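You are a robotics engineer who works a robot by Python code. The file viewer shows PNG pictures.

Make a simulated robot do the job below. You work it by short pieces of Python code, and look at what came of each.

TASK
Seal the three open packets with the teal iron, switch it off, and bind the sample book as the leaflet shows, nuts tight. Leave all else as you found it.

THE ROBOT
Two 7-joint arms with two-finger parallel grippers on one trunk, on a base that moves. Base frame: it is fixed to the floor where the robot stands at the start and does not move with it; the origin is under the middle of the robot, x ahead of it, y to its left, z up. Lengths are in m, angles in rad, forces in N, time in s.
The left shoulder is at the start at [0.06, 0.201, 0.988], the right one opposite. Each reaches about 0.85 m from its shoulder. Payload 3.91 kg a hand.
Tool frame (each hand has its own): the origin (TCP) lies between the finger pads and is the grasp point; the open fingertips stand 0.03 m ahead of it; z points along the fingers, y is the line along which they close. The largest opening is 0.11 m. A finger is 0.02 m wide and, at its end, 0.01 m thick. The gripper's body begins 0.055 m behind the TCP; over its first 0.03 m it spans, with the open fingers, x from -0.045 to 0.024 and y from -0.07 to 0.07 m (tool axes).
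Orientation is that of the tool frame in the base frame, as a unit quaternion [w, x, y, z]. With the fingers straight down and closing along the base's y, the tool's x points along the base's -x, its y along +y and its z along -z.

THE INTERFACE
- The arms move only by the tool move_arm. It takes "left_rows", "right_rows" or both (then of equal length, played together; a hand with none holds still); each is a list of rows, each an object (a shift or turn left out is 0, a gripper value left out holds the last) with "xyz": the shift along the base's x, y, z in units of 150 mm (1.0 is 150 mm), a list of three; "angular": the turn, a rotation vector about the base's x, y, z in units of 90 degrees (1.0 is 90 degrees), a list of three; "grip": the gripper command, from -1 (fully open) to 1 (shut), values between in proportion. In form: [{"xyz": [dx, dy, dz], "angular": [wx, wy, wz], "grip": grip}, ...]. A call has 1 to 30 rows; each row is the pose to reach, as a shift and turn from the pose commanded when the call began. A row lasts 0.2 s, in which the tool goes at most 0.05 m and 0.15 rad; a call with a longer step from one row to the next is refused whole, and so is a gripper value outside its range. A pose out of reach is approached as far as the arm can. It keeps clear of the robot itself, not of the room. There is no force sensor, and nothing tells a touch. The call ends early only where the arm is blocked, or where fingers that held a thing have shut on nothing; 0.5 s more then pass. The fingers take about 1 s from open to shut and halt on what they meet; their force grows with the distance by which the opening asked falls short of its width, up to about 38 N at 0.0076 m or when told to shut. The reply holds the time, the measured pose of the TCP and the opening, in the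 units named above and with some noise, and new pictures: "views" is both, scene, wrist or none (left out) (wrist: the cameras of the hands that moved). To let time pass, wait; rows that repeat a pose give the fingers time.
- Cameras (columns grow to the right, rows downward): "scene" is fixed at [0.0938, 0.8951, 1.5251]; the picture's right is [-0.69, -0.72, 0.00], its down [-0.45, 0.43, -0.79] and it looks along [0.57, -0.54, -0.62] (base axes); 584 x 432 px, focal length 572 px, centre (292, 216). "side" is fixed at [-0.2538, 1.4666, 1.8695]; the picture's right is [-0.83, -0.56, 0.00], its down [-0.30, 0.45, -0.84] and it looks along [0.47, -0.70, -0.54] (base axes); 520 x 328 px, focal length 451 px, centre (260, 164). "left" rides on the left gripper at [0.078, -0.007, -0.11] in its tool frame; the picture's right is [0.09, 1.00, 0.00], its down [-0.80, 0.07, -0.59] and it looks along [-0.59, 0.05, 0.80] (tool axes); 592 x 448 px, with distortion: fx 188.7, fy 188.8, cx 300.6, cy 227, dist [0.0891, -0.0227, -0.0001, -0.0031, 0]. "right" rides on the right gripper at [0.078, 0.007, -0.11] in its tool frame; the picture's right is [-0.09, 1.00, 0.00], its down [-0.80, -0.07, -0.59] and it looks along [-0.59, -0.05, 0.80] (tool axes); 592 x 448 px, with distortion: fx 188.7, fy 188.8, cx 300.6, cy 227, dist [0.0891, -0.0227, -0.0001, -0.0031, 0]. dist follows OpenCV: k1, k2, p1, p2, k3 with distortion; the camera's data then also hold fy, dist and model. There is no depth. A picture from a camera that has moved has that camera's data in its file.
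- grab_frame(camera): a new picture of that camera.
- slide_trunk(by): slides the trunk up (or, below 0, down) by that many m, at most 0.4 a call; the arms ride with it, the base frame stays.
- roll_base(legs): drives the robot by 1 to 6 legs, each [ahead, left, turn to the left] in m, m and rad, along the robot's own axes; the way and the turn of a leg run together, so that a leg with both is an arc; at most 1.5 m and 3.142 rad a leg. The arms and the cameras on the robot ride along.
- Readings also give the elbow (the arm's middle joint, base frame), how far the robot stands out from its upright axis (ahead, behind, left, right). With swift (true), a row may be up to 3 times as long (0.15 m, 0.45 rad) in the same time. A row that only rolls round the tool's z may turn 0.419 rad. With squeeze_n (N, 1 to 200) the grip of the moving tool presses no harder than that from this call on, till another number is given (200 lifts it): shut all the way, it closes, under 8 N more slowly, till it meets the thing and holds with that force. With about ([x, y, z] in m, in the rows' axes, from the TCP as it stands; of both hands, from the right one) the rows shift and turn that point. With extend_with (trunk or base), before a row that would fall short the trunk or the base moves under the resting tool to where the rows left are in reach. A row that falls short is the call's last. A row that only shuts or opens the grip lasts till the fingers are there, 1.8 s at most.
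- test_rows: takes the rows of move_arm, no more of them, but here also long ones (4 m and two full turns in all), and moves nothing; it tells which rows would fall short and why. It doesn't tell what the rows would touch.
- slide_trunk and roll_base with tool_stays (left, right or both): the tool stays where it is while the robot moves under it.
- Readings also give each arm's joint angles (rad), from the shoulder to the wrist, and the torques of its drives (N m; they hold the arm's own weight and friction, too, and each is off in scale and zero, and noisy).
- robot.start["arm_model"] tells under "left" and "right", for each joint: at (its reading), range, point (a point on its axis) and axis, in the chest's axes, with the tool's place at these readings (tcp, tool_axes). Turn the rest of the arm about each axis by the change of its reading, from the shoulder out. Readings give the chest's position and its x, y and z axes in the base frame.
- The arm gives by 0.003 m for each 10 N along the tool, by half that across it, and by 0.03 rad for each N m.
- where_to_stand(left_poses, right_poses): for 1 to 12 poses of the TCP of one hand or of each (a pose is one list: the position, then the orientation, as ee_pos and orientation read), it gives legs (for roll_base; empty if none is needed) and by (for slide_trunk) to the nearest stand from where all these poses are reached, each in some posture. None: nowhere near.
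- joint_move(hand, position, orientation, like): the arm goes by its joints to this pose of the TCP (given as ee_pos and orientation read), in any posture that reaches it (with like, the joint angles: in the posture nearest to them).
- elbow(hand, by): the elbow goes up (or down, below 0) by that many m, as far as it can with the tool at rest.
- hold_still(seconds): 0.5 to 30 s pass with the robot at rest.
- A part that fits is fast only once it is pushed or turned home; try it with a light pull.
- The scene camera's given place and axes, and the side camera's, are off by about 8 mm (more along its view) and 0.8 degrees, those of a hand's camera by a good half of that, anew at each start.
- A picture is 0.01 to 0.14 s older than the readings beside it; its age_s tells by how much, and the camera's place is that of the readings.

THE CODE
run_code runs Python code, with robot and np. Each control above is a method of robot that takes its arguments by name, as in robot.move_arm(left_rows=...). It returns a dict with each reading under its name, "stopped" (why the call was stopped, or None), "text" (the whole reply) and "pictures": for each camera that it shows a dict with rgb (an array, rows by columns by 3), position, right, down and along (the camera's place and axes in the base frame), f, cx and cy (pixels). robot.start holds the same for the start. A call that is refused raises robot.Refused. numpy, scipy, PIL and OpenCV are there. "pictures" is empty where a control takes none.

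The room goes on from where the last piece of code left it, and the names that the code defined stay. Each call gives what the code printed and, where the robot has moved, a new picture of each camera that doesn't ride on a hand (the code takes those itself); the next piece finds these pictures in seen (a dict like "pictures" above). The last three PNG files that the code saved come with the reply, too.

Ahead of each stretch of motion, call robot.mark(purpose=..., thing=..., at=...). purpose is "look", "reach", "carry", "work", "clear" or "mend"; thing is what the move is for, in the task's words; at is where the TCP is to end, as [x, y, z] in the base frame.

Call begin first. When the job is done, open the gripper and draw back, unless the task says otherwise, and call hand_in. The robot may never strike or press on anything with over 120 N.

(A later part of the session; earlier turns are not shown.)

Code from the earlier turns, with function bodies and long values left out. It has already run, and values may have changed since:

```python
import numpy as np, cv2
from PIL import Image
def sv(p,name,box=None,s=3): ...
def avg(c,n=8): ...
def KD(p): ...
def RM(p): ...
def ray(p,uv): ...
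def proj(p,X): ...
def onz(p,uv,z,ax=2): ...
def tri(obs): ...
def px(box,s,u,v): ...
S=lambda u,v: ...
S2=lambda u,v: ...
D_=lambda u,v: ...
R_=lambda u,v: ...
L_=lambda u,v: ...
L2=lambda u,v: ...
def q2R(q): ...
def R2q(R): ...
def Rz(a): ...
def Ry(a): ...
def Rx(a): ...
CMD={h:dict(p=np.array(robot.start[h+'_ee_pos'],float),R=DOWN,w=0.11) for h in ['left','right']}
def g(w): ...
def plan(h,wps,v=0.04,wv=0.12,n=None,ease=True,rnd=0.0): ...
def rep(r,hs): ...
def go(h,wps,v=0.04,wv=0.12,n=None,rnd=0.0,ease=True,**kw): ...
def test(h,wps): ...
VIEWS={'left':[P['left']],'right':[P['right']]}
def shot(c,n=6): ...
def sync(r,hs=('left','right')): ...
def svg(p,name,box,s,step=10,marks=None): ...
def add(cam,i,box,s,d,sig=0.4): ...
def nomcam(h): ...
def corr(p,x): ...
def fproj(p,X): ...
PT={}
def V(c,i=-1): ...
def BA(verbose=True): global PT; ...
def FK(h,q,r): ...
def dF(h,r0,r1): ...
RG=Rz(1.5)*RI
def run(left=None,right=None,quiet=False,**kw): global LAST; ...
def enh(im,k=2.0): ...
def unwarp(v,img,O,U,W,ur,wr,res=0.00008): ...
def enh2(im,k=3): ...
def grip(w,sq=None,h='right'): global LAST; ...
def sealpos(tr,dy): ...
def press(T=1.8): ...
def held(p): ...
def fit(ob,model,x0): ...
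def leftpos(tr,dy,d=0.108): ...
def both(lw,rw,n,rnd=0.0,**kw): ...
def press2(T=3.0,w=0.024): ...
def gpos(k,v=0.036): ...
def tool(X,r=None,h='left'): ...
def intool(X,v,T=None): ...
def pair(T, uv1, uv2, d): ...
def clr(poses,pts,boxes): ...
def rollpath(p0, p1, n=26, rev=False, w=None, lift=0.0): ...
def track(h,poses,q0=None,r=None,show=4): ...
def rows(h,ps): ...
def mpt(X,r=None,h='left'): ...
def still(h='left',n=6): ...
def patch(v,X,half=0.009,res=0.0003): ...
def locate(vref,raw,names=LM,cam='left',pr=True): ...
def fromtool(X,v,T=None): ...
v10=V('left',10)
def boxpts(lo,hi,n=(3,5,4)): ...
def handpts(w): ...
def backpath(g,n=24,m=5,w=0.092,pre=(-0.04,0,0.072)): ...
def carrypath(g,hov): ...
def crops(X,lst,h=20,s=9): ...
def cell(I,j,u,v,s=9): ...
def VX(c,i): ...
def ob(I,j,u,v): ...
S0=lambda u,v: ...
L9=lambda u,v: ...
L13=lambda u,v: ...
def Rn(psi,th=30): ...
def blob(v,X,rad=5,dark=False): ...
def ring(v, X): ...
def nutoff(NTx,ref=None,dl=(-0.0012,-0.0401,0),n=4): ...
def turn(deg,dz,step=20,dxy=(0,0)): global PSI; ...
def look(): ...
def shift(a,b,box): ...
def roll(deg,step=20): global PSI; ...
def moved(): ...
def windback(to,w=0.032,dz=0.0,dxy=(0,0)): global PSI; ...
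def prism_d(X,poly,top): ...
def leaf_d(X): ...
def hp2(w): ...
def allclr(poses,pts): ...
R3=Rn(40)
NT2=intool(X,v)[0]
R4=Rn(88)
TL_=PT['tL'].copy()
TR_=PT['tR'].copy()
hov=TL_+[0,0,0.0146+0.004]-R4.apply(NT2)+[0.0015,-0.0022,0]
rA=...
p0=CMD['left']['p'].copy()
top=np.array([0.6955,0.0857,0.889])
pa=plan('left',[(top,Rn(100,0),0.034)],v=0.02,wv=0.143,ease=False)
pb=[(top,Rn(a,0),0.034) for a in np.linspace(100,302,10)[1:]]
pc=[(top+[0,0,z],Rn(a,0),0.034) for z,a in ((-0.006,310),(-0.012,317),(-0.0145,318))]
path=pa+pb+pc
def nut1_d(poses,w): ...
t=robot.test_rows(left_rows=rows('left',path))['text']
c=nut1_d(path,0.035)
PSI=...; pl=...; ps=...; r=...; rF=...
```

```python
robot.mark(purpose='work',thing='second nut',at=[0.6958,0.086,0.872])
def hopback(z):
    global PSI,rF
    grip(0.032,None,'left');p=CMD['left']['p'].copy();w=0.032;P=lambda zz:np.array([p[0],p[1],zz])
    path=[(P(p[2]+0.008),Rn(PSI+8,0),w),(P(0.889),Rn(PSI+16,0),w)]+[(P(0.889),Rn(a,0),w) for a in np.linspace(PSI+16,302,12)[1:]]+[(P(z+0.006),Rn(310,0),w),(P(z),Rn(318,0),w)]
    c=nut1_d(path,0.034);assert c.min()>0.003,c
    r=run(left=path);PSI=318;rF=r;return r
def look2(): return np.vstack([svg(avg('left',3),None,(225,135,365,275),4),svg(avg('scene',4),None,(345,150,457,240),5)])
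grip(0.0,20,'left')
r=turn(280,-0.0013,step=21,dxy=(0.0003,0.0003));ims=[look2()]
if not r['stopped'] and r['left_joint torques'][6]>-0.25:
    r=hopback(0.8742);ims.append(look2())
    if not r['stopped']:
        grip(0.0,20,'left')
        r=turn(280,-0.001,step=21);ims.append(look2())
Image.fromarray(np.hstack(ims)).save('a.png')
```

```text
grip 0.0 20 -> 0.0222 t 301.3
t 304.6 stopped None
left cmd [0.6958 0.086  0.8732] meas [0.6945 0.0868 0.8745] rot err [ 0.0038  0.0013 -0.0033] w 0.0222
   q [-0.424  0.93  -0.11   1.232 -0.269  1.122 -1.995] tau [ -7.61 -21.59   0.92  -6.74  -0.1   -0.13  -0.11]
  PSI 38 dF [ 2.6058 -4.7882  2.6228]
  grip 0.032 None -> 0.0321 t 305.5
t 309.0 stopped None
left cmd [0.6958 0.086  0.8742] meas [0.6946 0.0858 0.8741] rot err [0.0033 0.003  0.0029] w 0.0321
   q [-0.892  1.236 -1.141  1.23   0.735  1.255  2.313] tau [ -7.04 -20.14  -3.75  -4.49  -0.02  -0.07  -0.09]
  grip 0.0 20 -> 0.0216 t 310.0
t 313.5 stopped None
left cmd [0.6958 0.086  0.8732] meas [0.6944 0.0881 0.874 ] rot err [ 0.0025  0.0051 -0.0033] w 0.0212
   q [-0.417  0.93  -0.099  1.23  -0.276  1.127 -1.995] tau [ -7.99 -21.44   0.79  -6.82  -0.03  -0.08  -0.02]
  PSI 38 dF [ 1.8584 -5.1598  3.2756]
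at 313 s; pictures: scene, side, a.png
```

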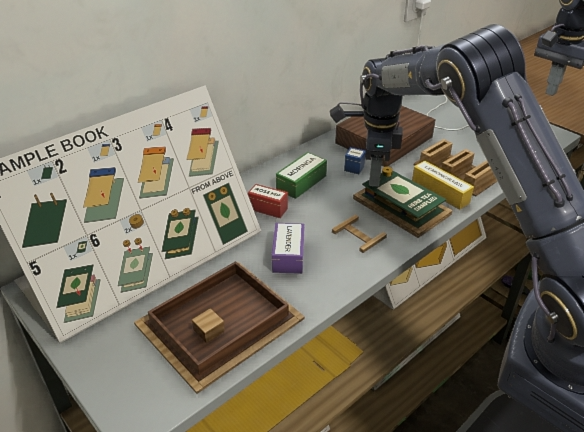

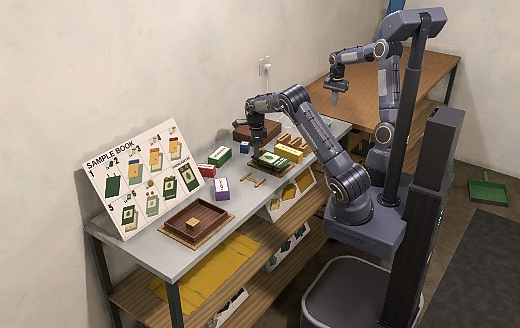

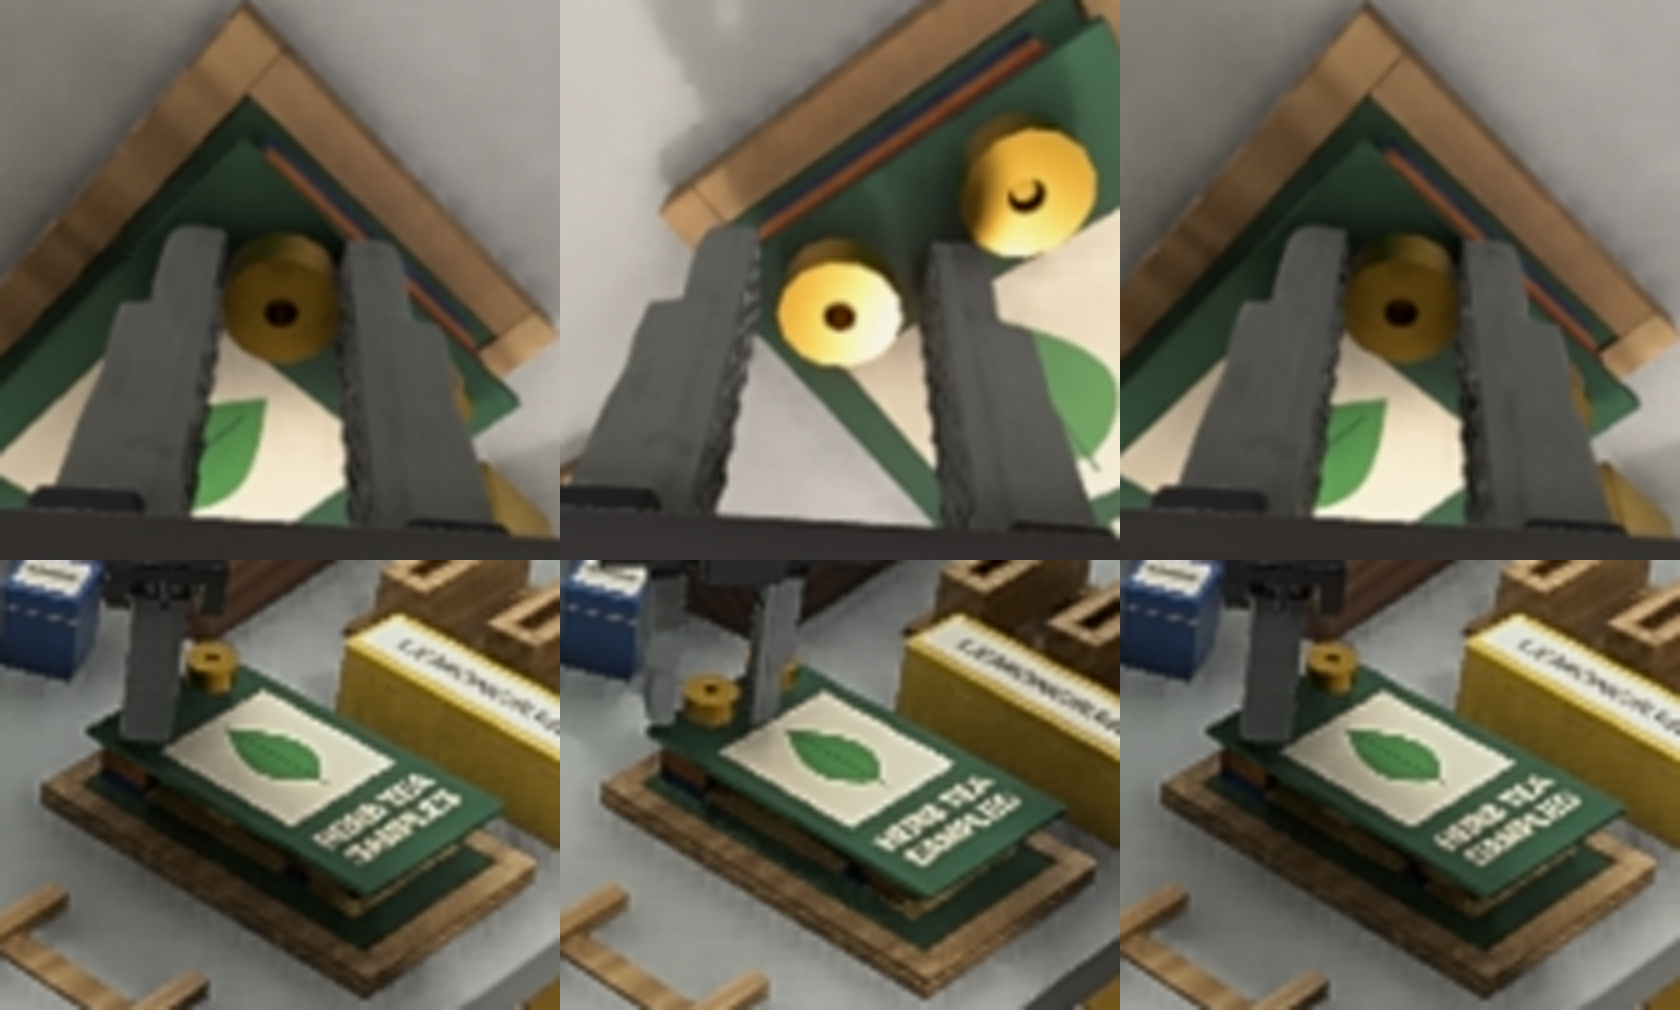

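```python
r=hopback(0.8735);ims=[look2()]
if not r['stopped']:
    grip(0.0,20,'left')
    r=turn(280,-0.001,step=21);ims.append(look2())
    if not r['stopped'] and r['left_joint torques'][6]>-0.25:
        r=hopback(0.8728);ims.append(look2())
Image.fromarray(np.hstack(ims)).save('a.png')
```

```text
grip 0.032 None -> 0.0323 t 314.2
t 317.6 stopped None
left cmd [0.6958 0.086  0.8735] meas [0.6939 0.0869 0.8743] rot err [0.0066 0.006  0.0029] w 0.0323
   q [-0.888  1.232 -1.138  1.225  0.724  1.26   2.318] tau [ -7.77 -20.98  -3.71  -4.54  -0.01  -0.06  -0.1 ]
  grip 0.0 20 -> 0.0209 t 318.7
t 322.2 stopped None
left cmd [0.6958 0.086  0.8725] meas [0.6948 0.0871 0.8741] rot err [ 0.0031  0.0032 -0.0033] w 0.0209
   q [-0.408  0.93  -0.086  1.229 -0.286  1.126 -1.986] tau [ -7.75 -20.55   0.86  -5.28   0.02  -0.2   -0.04]
  PSI 38 dF [ 0.9133 -4.7836 -0.3648]
  grip 0.032 None -> 0.0314 t 323.1
t 326.5 stopped None
left cmd [0.6958 0.086  0.8728] meas [0.6952 0.0889 0.8753] rot err [0.0066 0.006  0.0029] w 0.0314
   q [-0.887  1.237 -1.138  1.229  0.73   1.257  2.311] tau [ -6.93 -20.04  -3.33  -4.91  -0.12   0.18  -0.15]
at 326 s; pictures: scene, side, a.png
```

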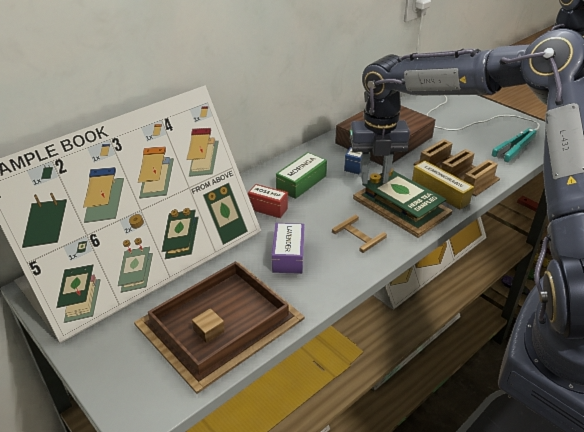

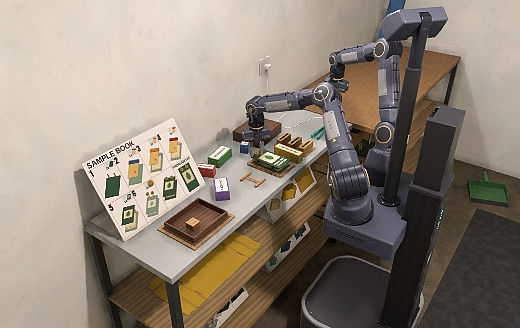

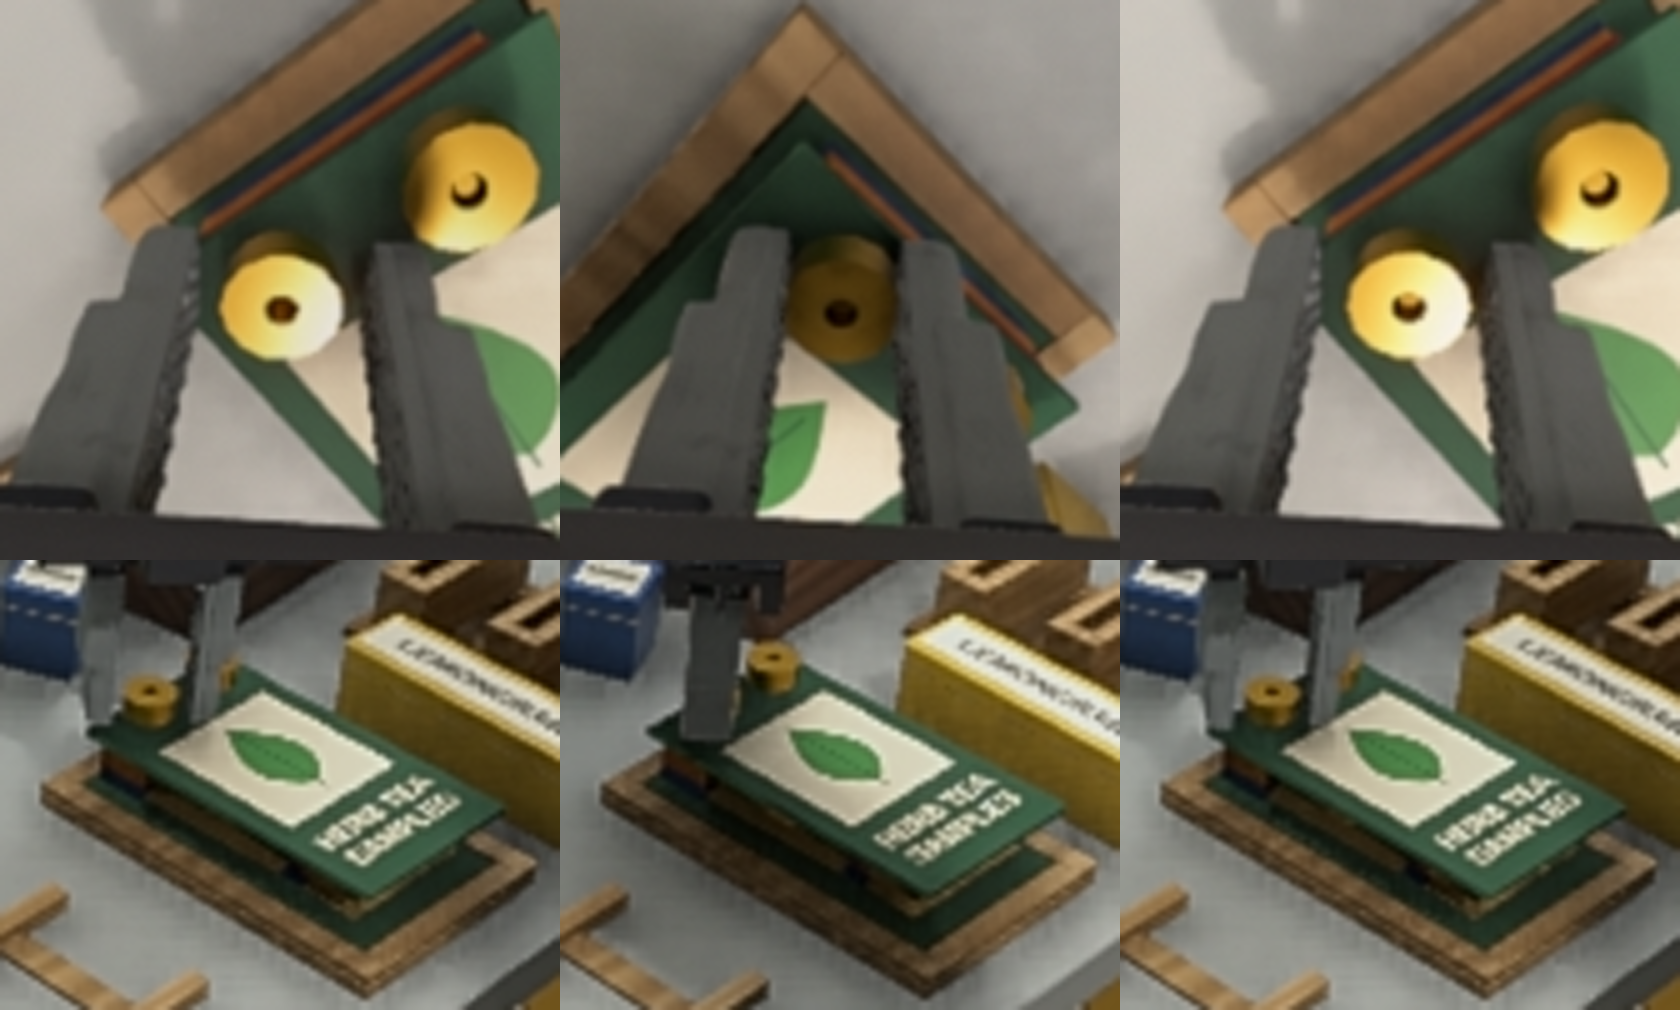

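```python
r=grip(0.0,200,'left');wg=r['left_gripper_width'];print(r['left_joint torques'])
r=turn(140,-0.0007,step=20);ims=[look2()];hi=0
while PSI>38 and not r['stopped']:
    r=roll(min(PSI-38,40 if r['left_joint torques'][6]>-0.25 and PSI>100 else 20));m=moved();print('   book moved px',round(float(m),2))
    if r['left_joint torques'][6]<-0.58 or hi: hi+=1
    if hi>=3 or m>1.5: break
ims.append(look2())
Image.fromarray(np.hstack(ims)).save('a.png')
```

```text
grip 0.0 200 -> 0.0212 t 327.2
[-5.81, -20.92, -4.38, -4.87, -0.29, -0.49, -0.13]
t 329.2 stopped None
left cmd [0.6958 0.086  0.8721] meas [0.6946 0.0876 0.8728] rot err [ 0.0019 -0.004   0.0009] w 0.0201
   q [-0.696  1.016 -0.628  1.239  0.209  1.103  0.159] tau [ -7.25 -20.2   -0.93  -6.93  -0.08  -0.03  -0.16]
  PSI 178 dF [ 3.5064 -3.9113 -0.5636]
PSI 138 pos [0.6937, 0.0861, 0.874] w 0.0201 yaw err 0.001 tau [-5.66, -0.15, -0.56, -0.19] None
   book moved px 0.72
PSI 98 pos [0.6934, 0.0865, 0.8739] w 0.0201 yaw err 0.002 tau [-6.34, -0.27, -0.25, -0.09] None
   book moved px 0.49
PSI 78 pos [0.6932, 0.0866, 0.8739] w 0.0201 yaw err -0.0031 tau [-6.73, -0.28, -0.37, -0.09] None
   book moved px 0.69
PSI 58 pos [0.6933, 0.0865, 0.874] w 0.0201 yaw err -0.0045 tau [-7.55, -0.45, -0.36, -0.31] None
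   book moved px 0.67
PSI 38 pos [0.6932, 0.0865, 0.874] w 0.02 yaw err 0.0049 tau [-6.8, -0.27, -0.16, -0.43] None
   book moved px 0.75
at 333 s; pictures: scene, side, a.png
```

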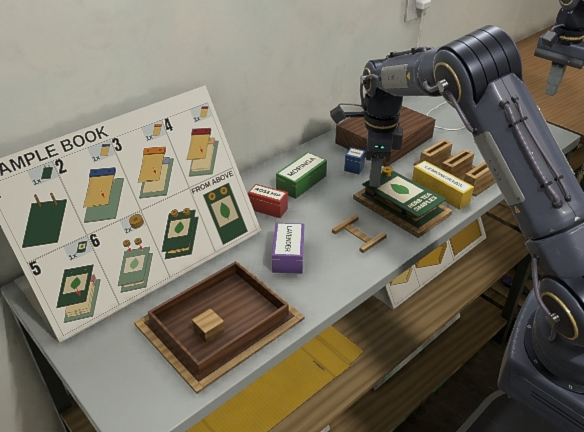

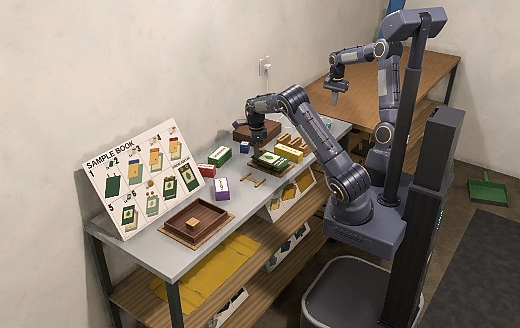

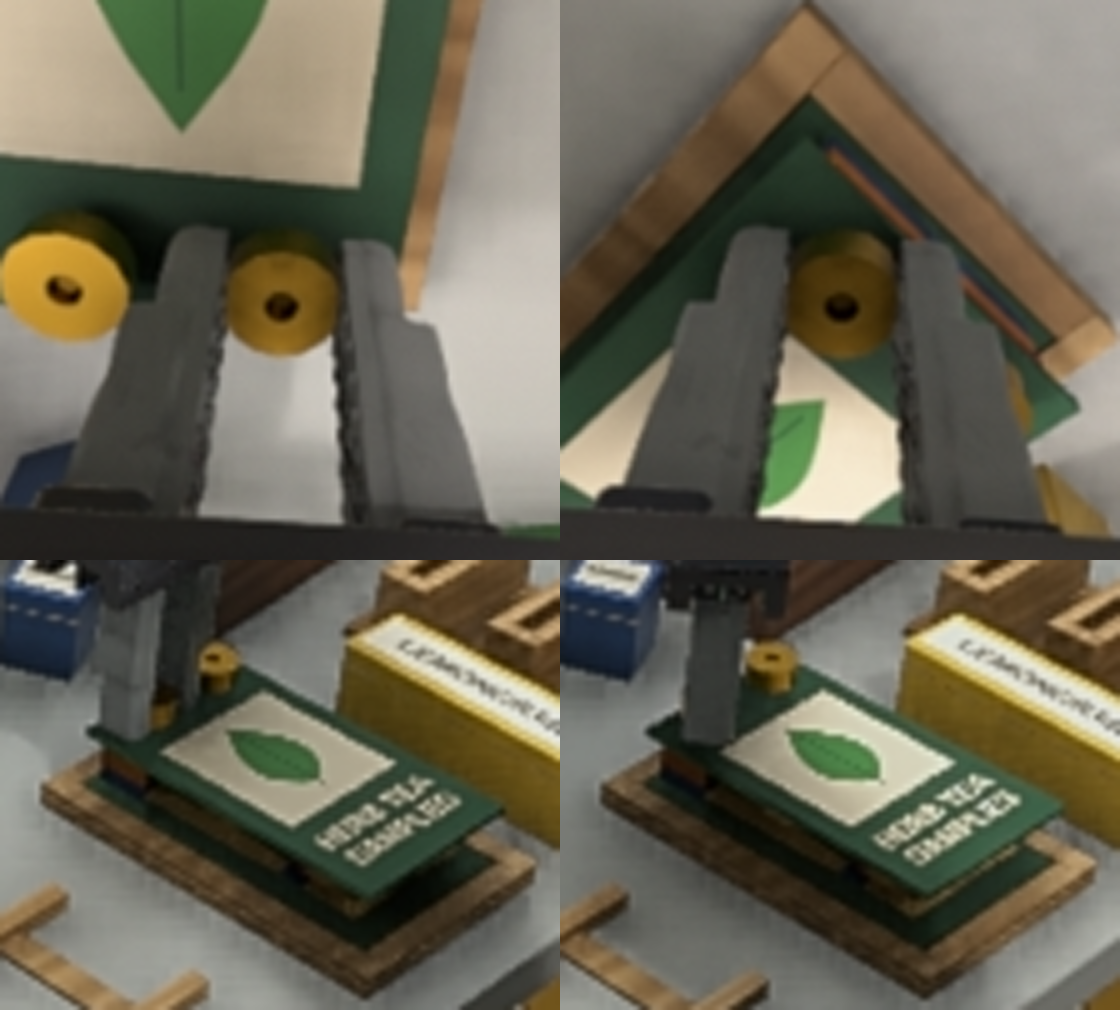

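```python
while PSI>-20 and not r['stopped']:
    r=roll(18);m=moved();print('   book moved px',round(float(m),2))
    if r['left_joint torques'][6]<-0.62 or m>1.5 or r['left_gripper_width']>0.0208: break
Image.fromarray(look2()).save('a.png');print(r["left joints allow a turn about the tool's z of"])
```

```text
PSI 20 pos [0.6935, 0.086, 0.8739] w 0.0207 yaw err 0.0128 tau [-7.15, -0.64, -0.22, -0.75] None
   book moved px 0.63
[0.873, -5.934]
at 334 s; pictures: scene, side, a.png
```

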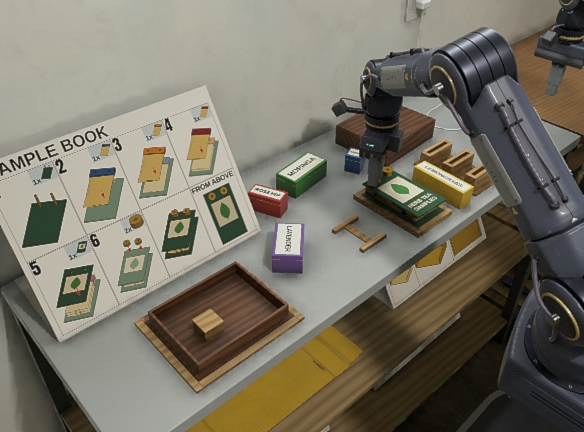

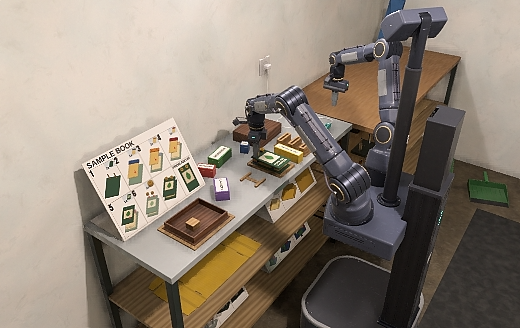

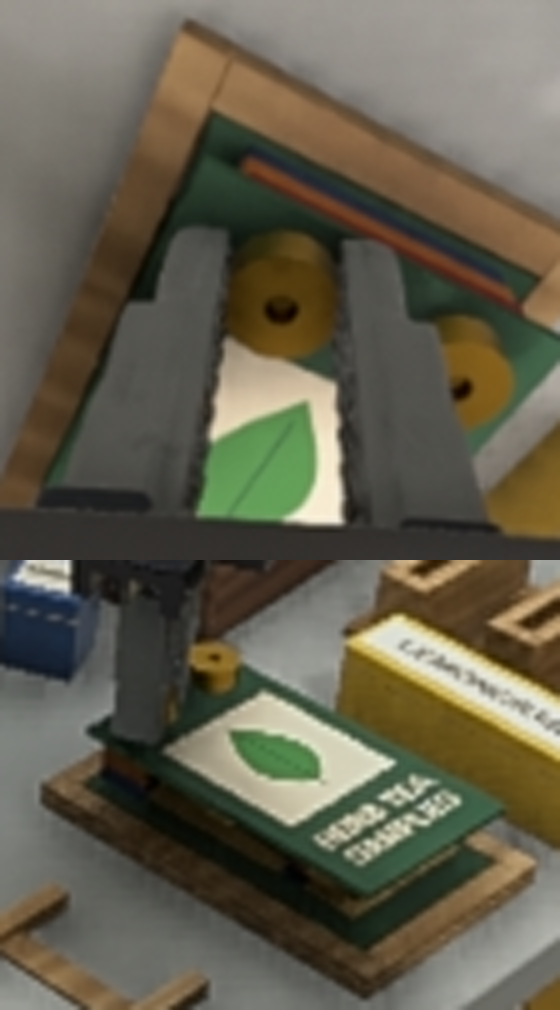

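```python
p0=CMD['left']['p'].copy();end=np.array([0.56,0.11,0.97])
robot.mark(purpose='clear',thing='sample book',at=list(end))
r=grip(0.027,None,'left')
if r['left_gripper_width']>0.0252:
    r=both([(p0+[0,0,0.032],Rn(20,0),0.027),(p0+[-0.03,0.005,0.07],Rn(15,12),0.05),(end,Rn(0,35),0.09)],[((0.53,-0.41,0.97),RG,0.09)],n=10,rnd=0.3)
pl=shot('left');sv(pl,'a.png',None,2.5)
ps=shot('scene',10);sv(ps,'b.png',None,2.4)
pr=shot('right');sv(pr,'c.png',None,2)
```

```text
grip 0.027 None -> 0.0263 t 334.3
t 336.8 stopped None
left cmd [0.56 0.11 0.97] meas [0.5577 0.1119 0.9707] rot err [-0.0044  0.0034  0.0007] w 0.0895
   q [-0.78   0.286 -0.154  2.119 -1.028  0.661 -1.798] tau [-3.72 -7.76  1.   -6.14 -0.3  -0.02 -0.18]
right cmd [ 0.53 -0.41  0.97] meas [ 0.5325 -0.4087  0.9684] rot err [-0.0015  0.0042 -0.0007] w 0.0896
   q [ 0.269  0.22  -0.274  1.573 -0.264  1.189  1.1  ] tau [ -3.43 -10.17   1.85  -5.75  -0.01   0.02   0.  ]
left view 34 [0.5596 0.1195 1.1049]
scene view 21 [0.0938 0.8951 1.5251]
right view 34 [ 0.5374 -0.3315  1.0791]
at 337 s; pictures: scene, side, a.png, b.png, c.png
```

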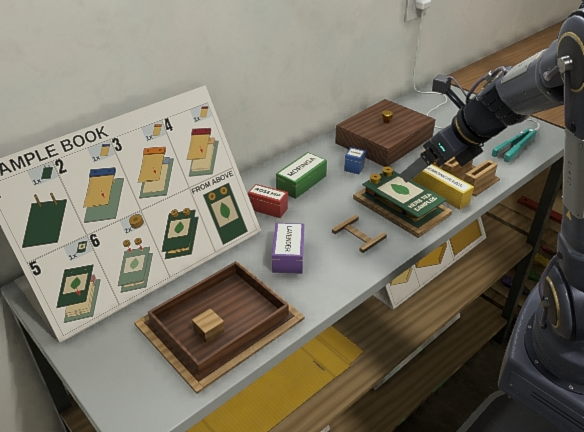

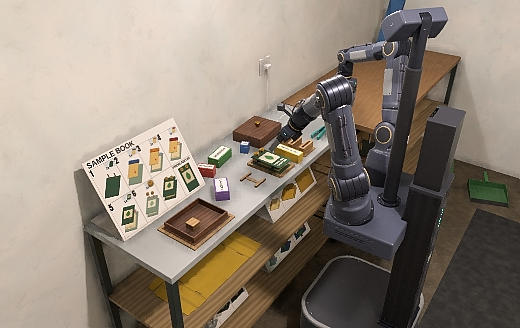

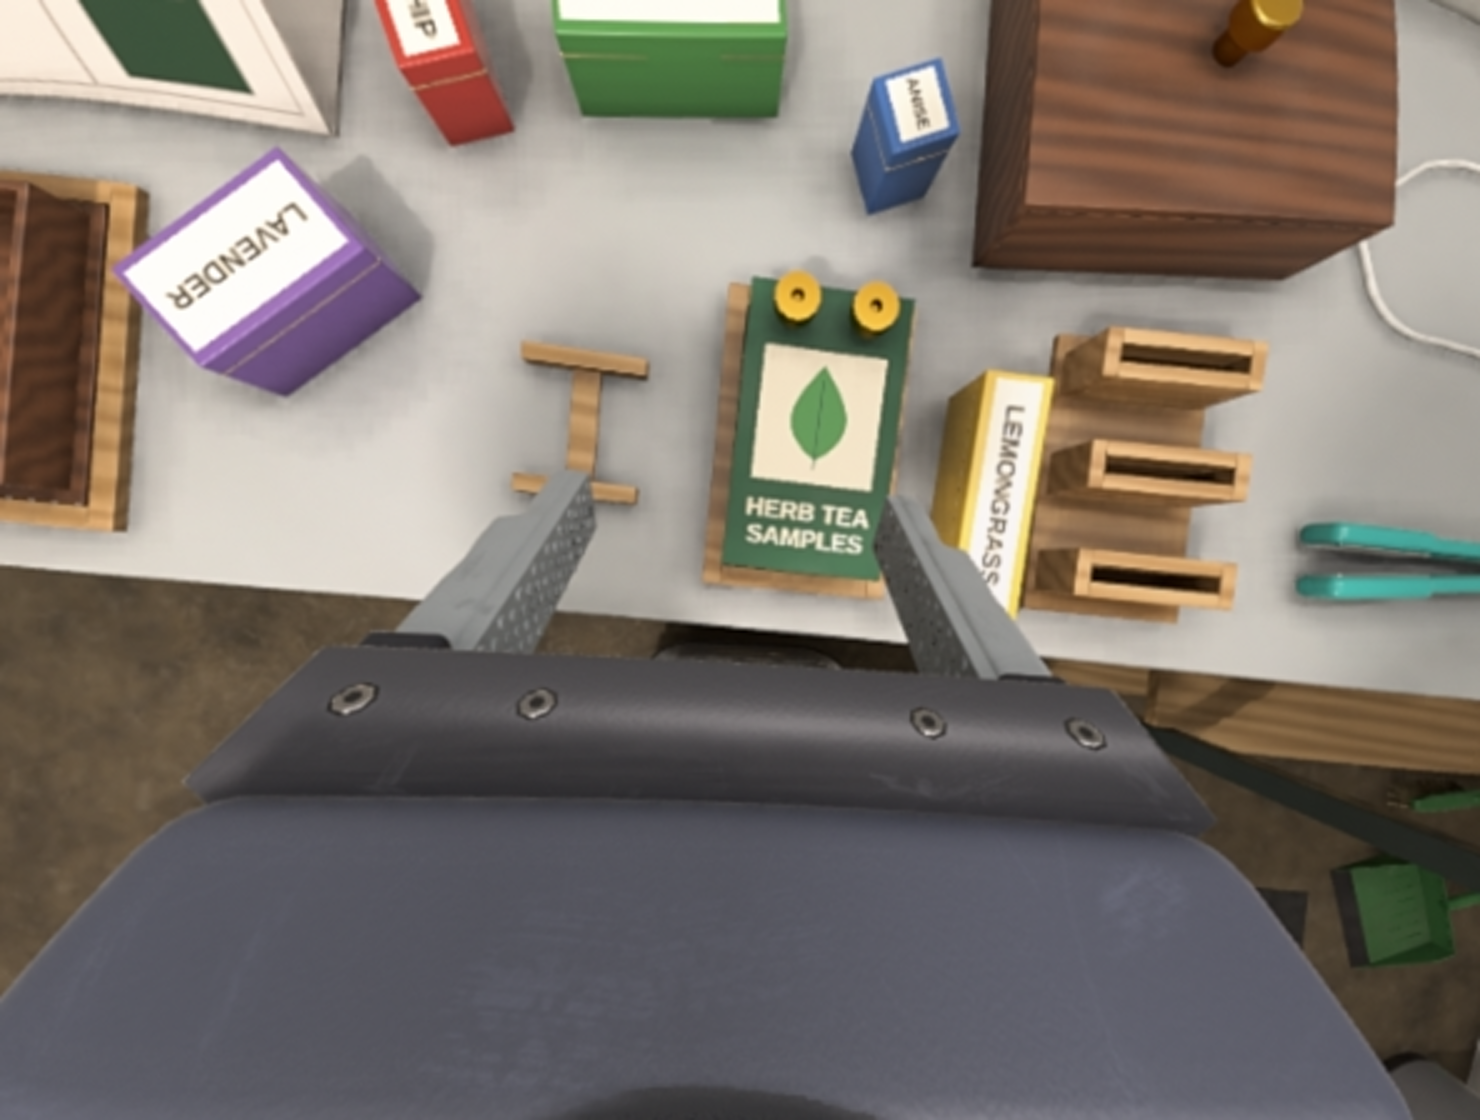

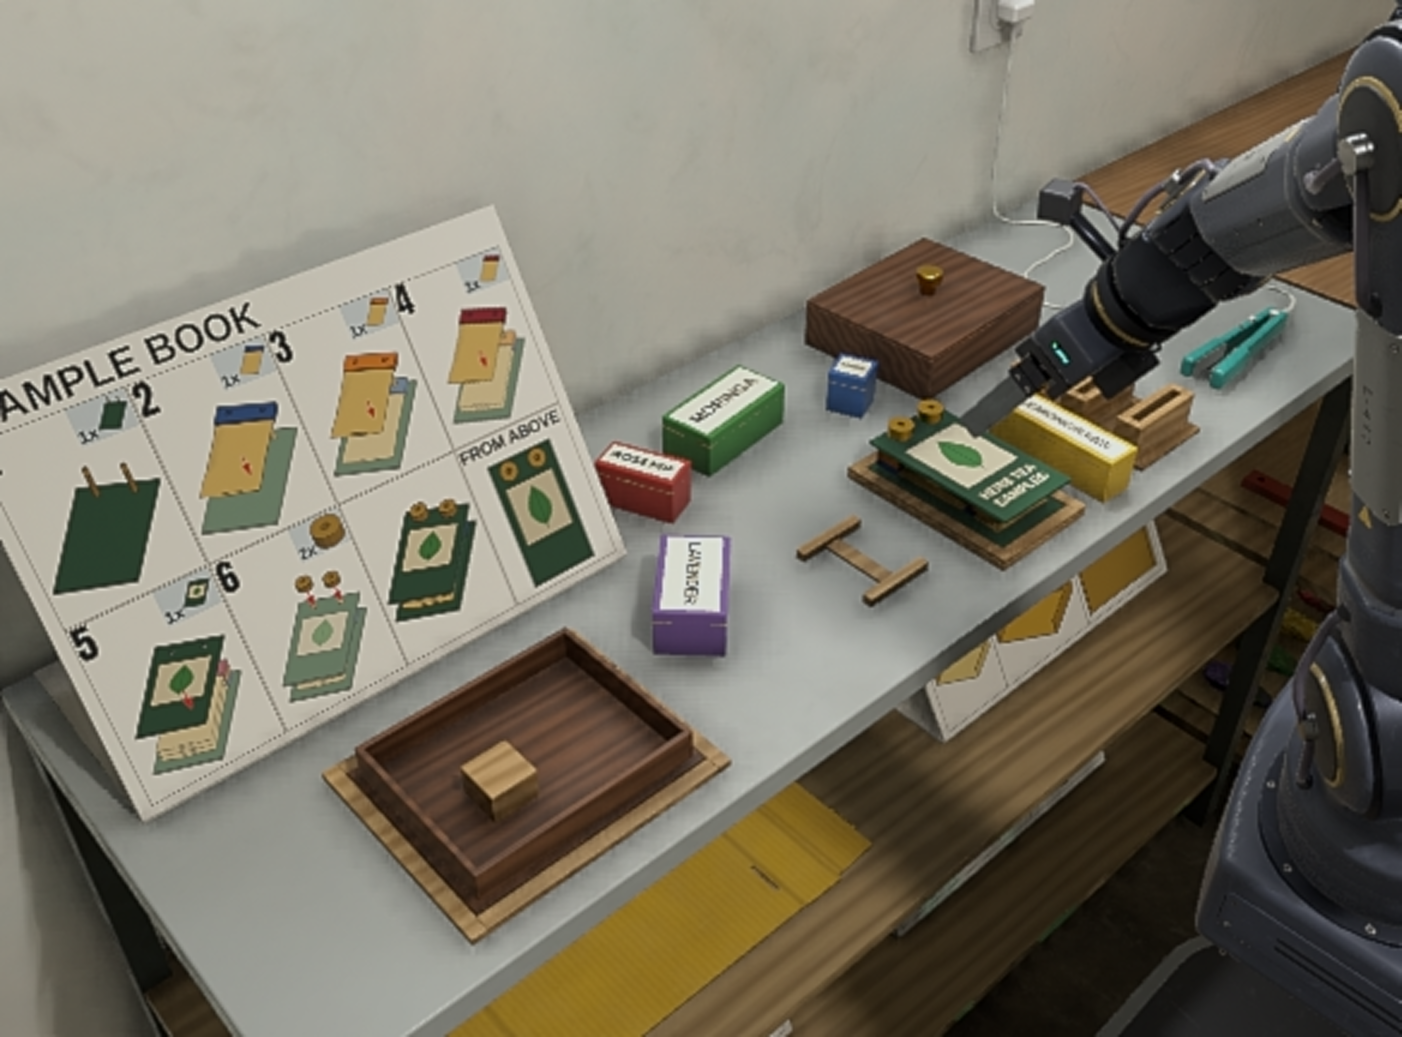

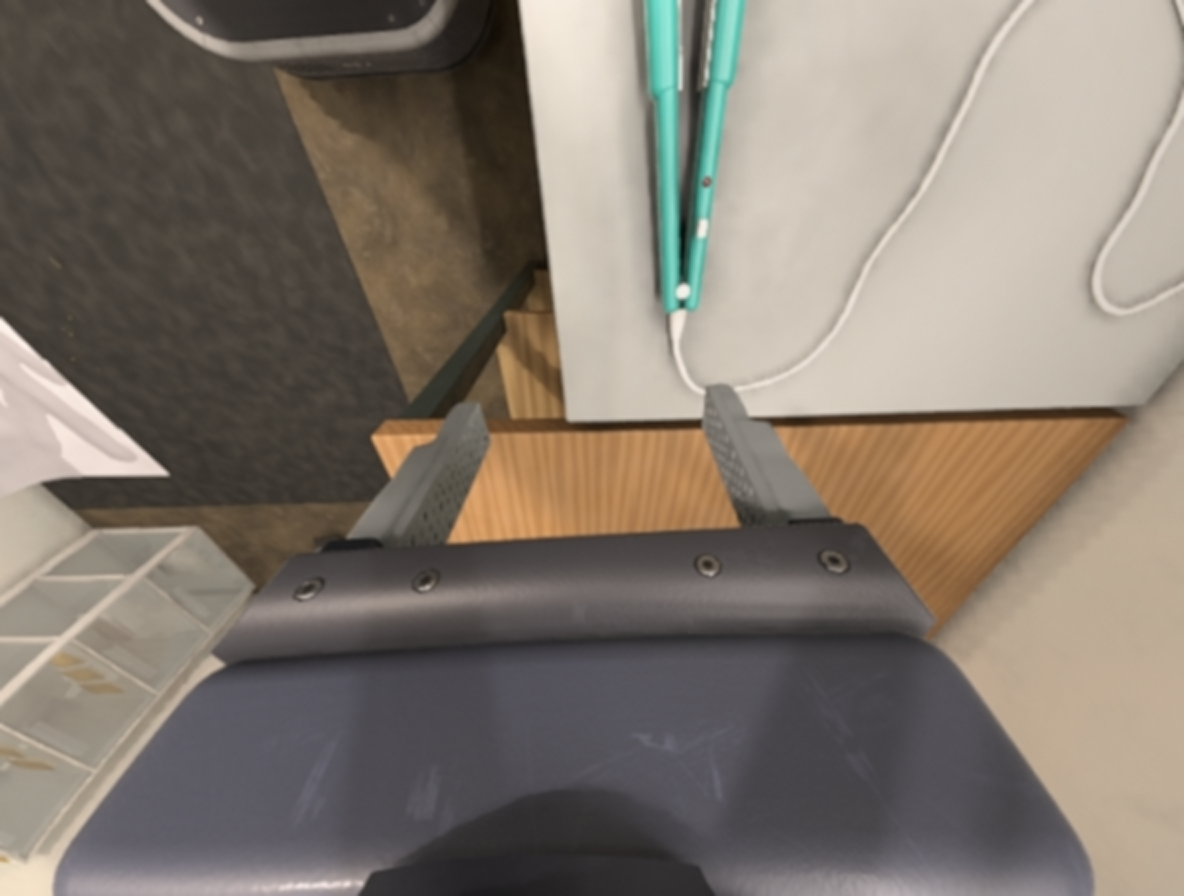

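```python
SV=VIEWS['scene']
for k,b in dict(leaflet=(20,110,230,300),moringa=(278,155,325,194),rosehip=(252,186,286,214),lavender=(270,220,306,275),anise=(344,148,365,172),wood=(340,102,415,150),tray=(150,270,290,380),lemongrass=(448,178,474,208)).items(): print(k,shift(SV[0],SV[21],b))
v=locate(v10,VIEWS['left'][34],['lFL','lFR','sNL','sNR','mNL','mNR']);vs=V('scene',21)
for uv,X in (((798,295),TL_),((876,305),TR_)):
    us=blob(vs,X+[0,0,0.003],2,True);print(tri([(v,px((0,0),2.5,*uv)),(vs,us)]))
sv(SV[21],'a.png',(348,158,456,240),10)
```

```text
leaflet (array([-0.0002,  0.0009]), 1.0)
moringa (array([-0.0227,  0.0068]), 0.998)
rosehip (array([-0.0001,  0.0036]), 1.0)
lavender (array([ 0.0032, -0.0026]), 1.0)
anise (array([-0.0247,  0.0214]), 0.996)
wood (array([-0.0044,  0.0343]), 0.994)
tray (array([-0.0007, -0.0027]), 1.0)
lemongrass (array([0.0022, 0.0833]), 0.972)
  located on 1 marks, rms px 0.04 [-0.001  -0.0017 -0.      0.0009 -0.0004 -0.0005]
(array([0.6937, 0.0863, 0.8548]), array([-0. , -0.2,  0.3,  0.3]))
(array([0.6919, 0.0466, 0.8555]), array([-0. , -0.1,  0.1,  0.1]))
at 337 s; pictures: a.png
```

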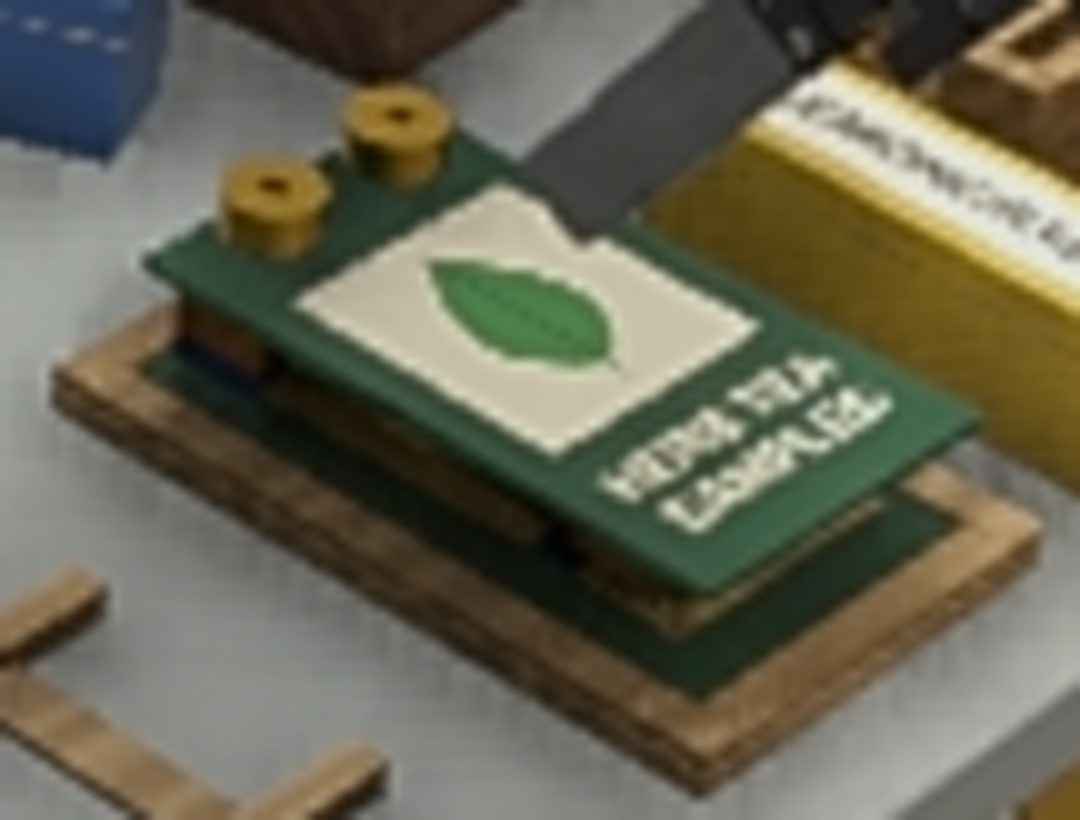

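Request:
hand_in()

```text
Handed in.
```

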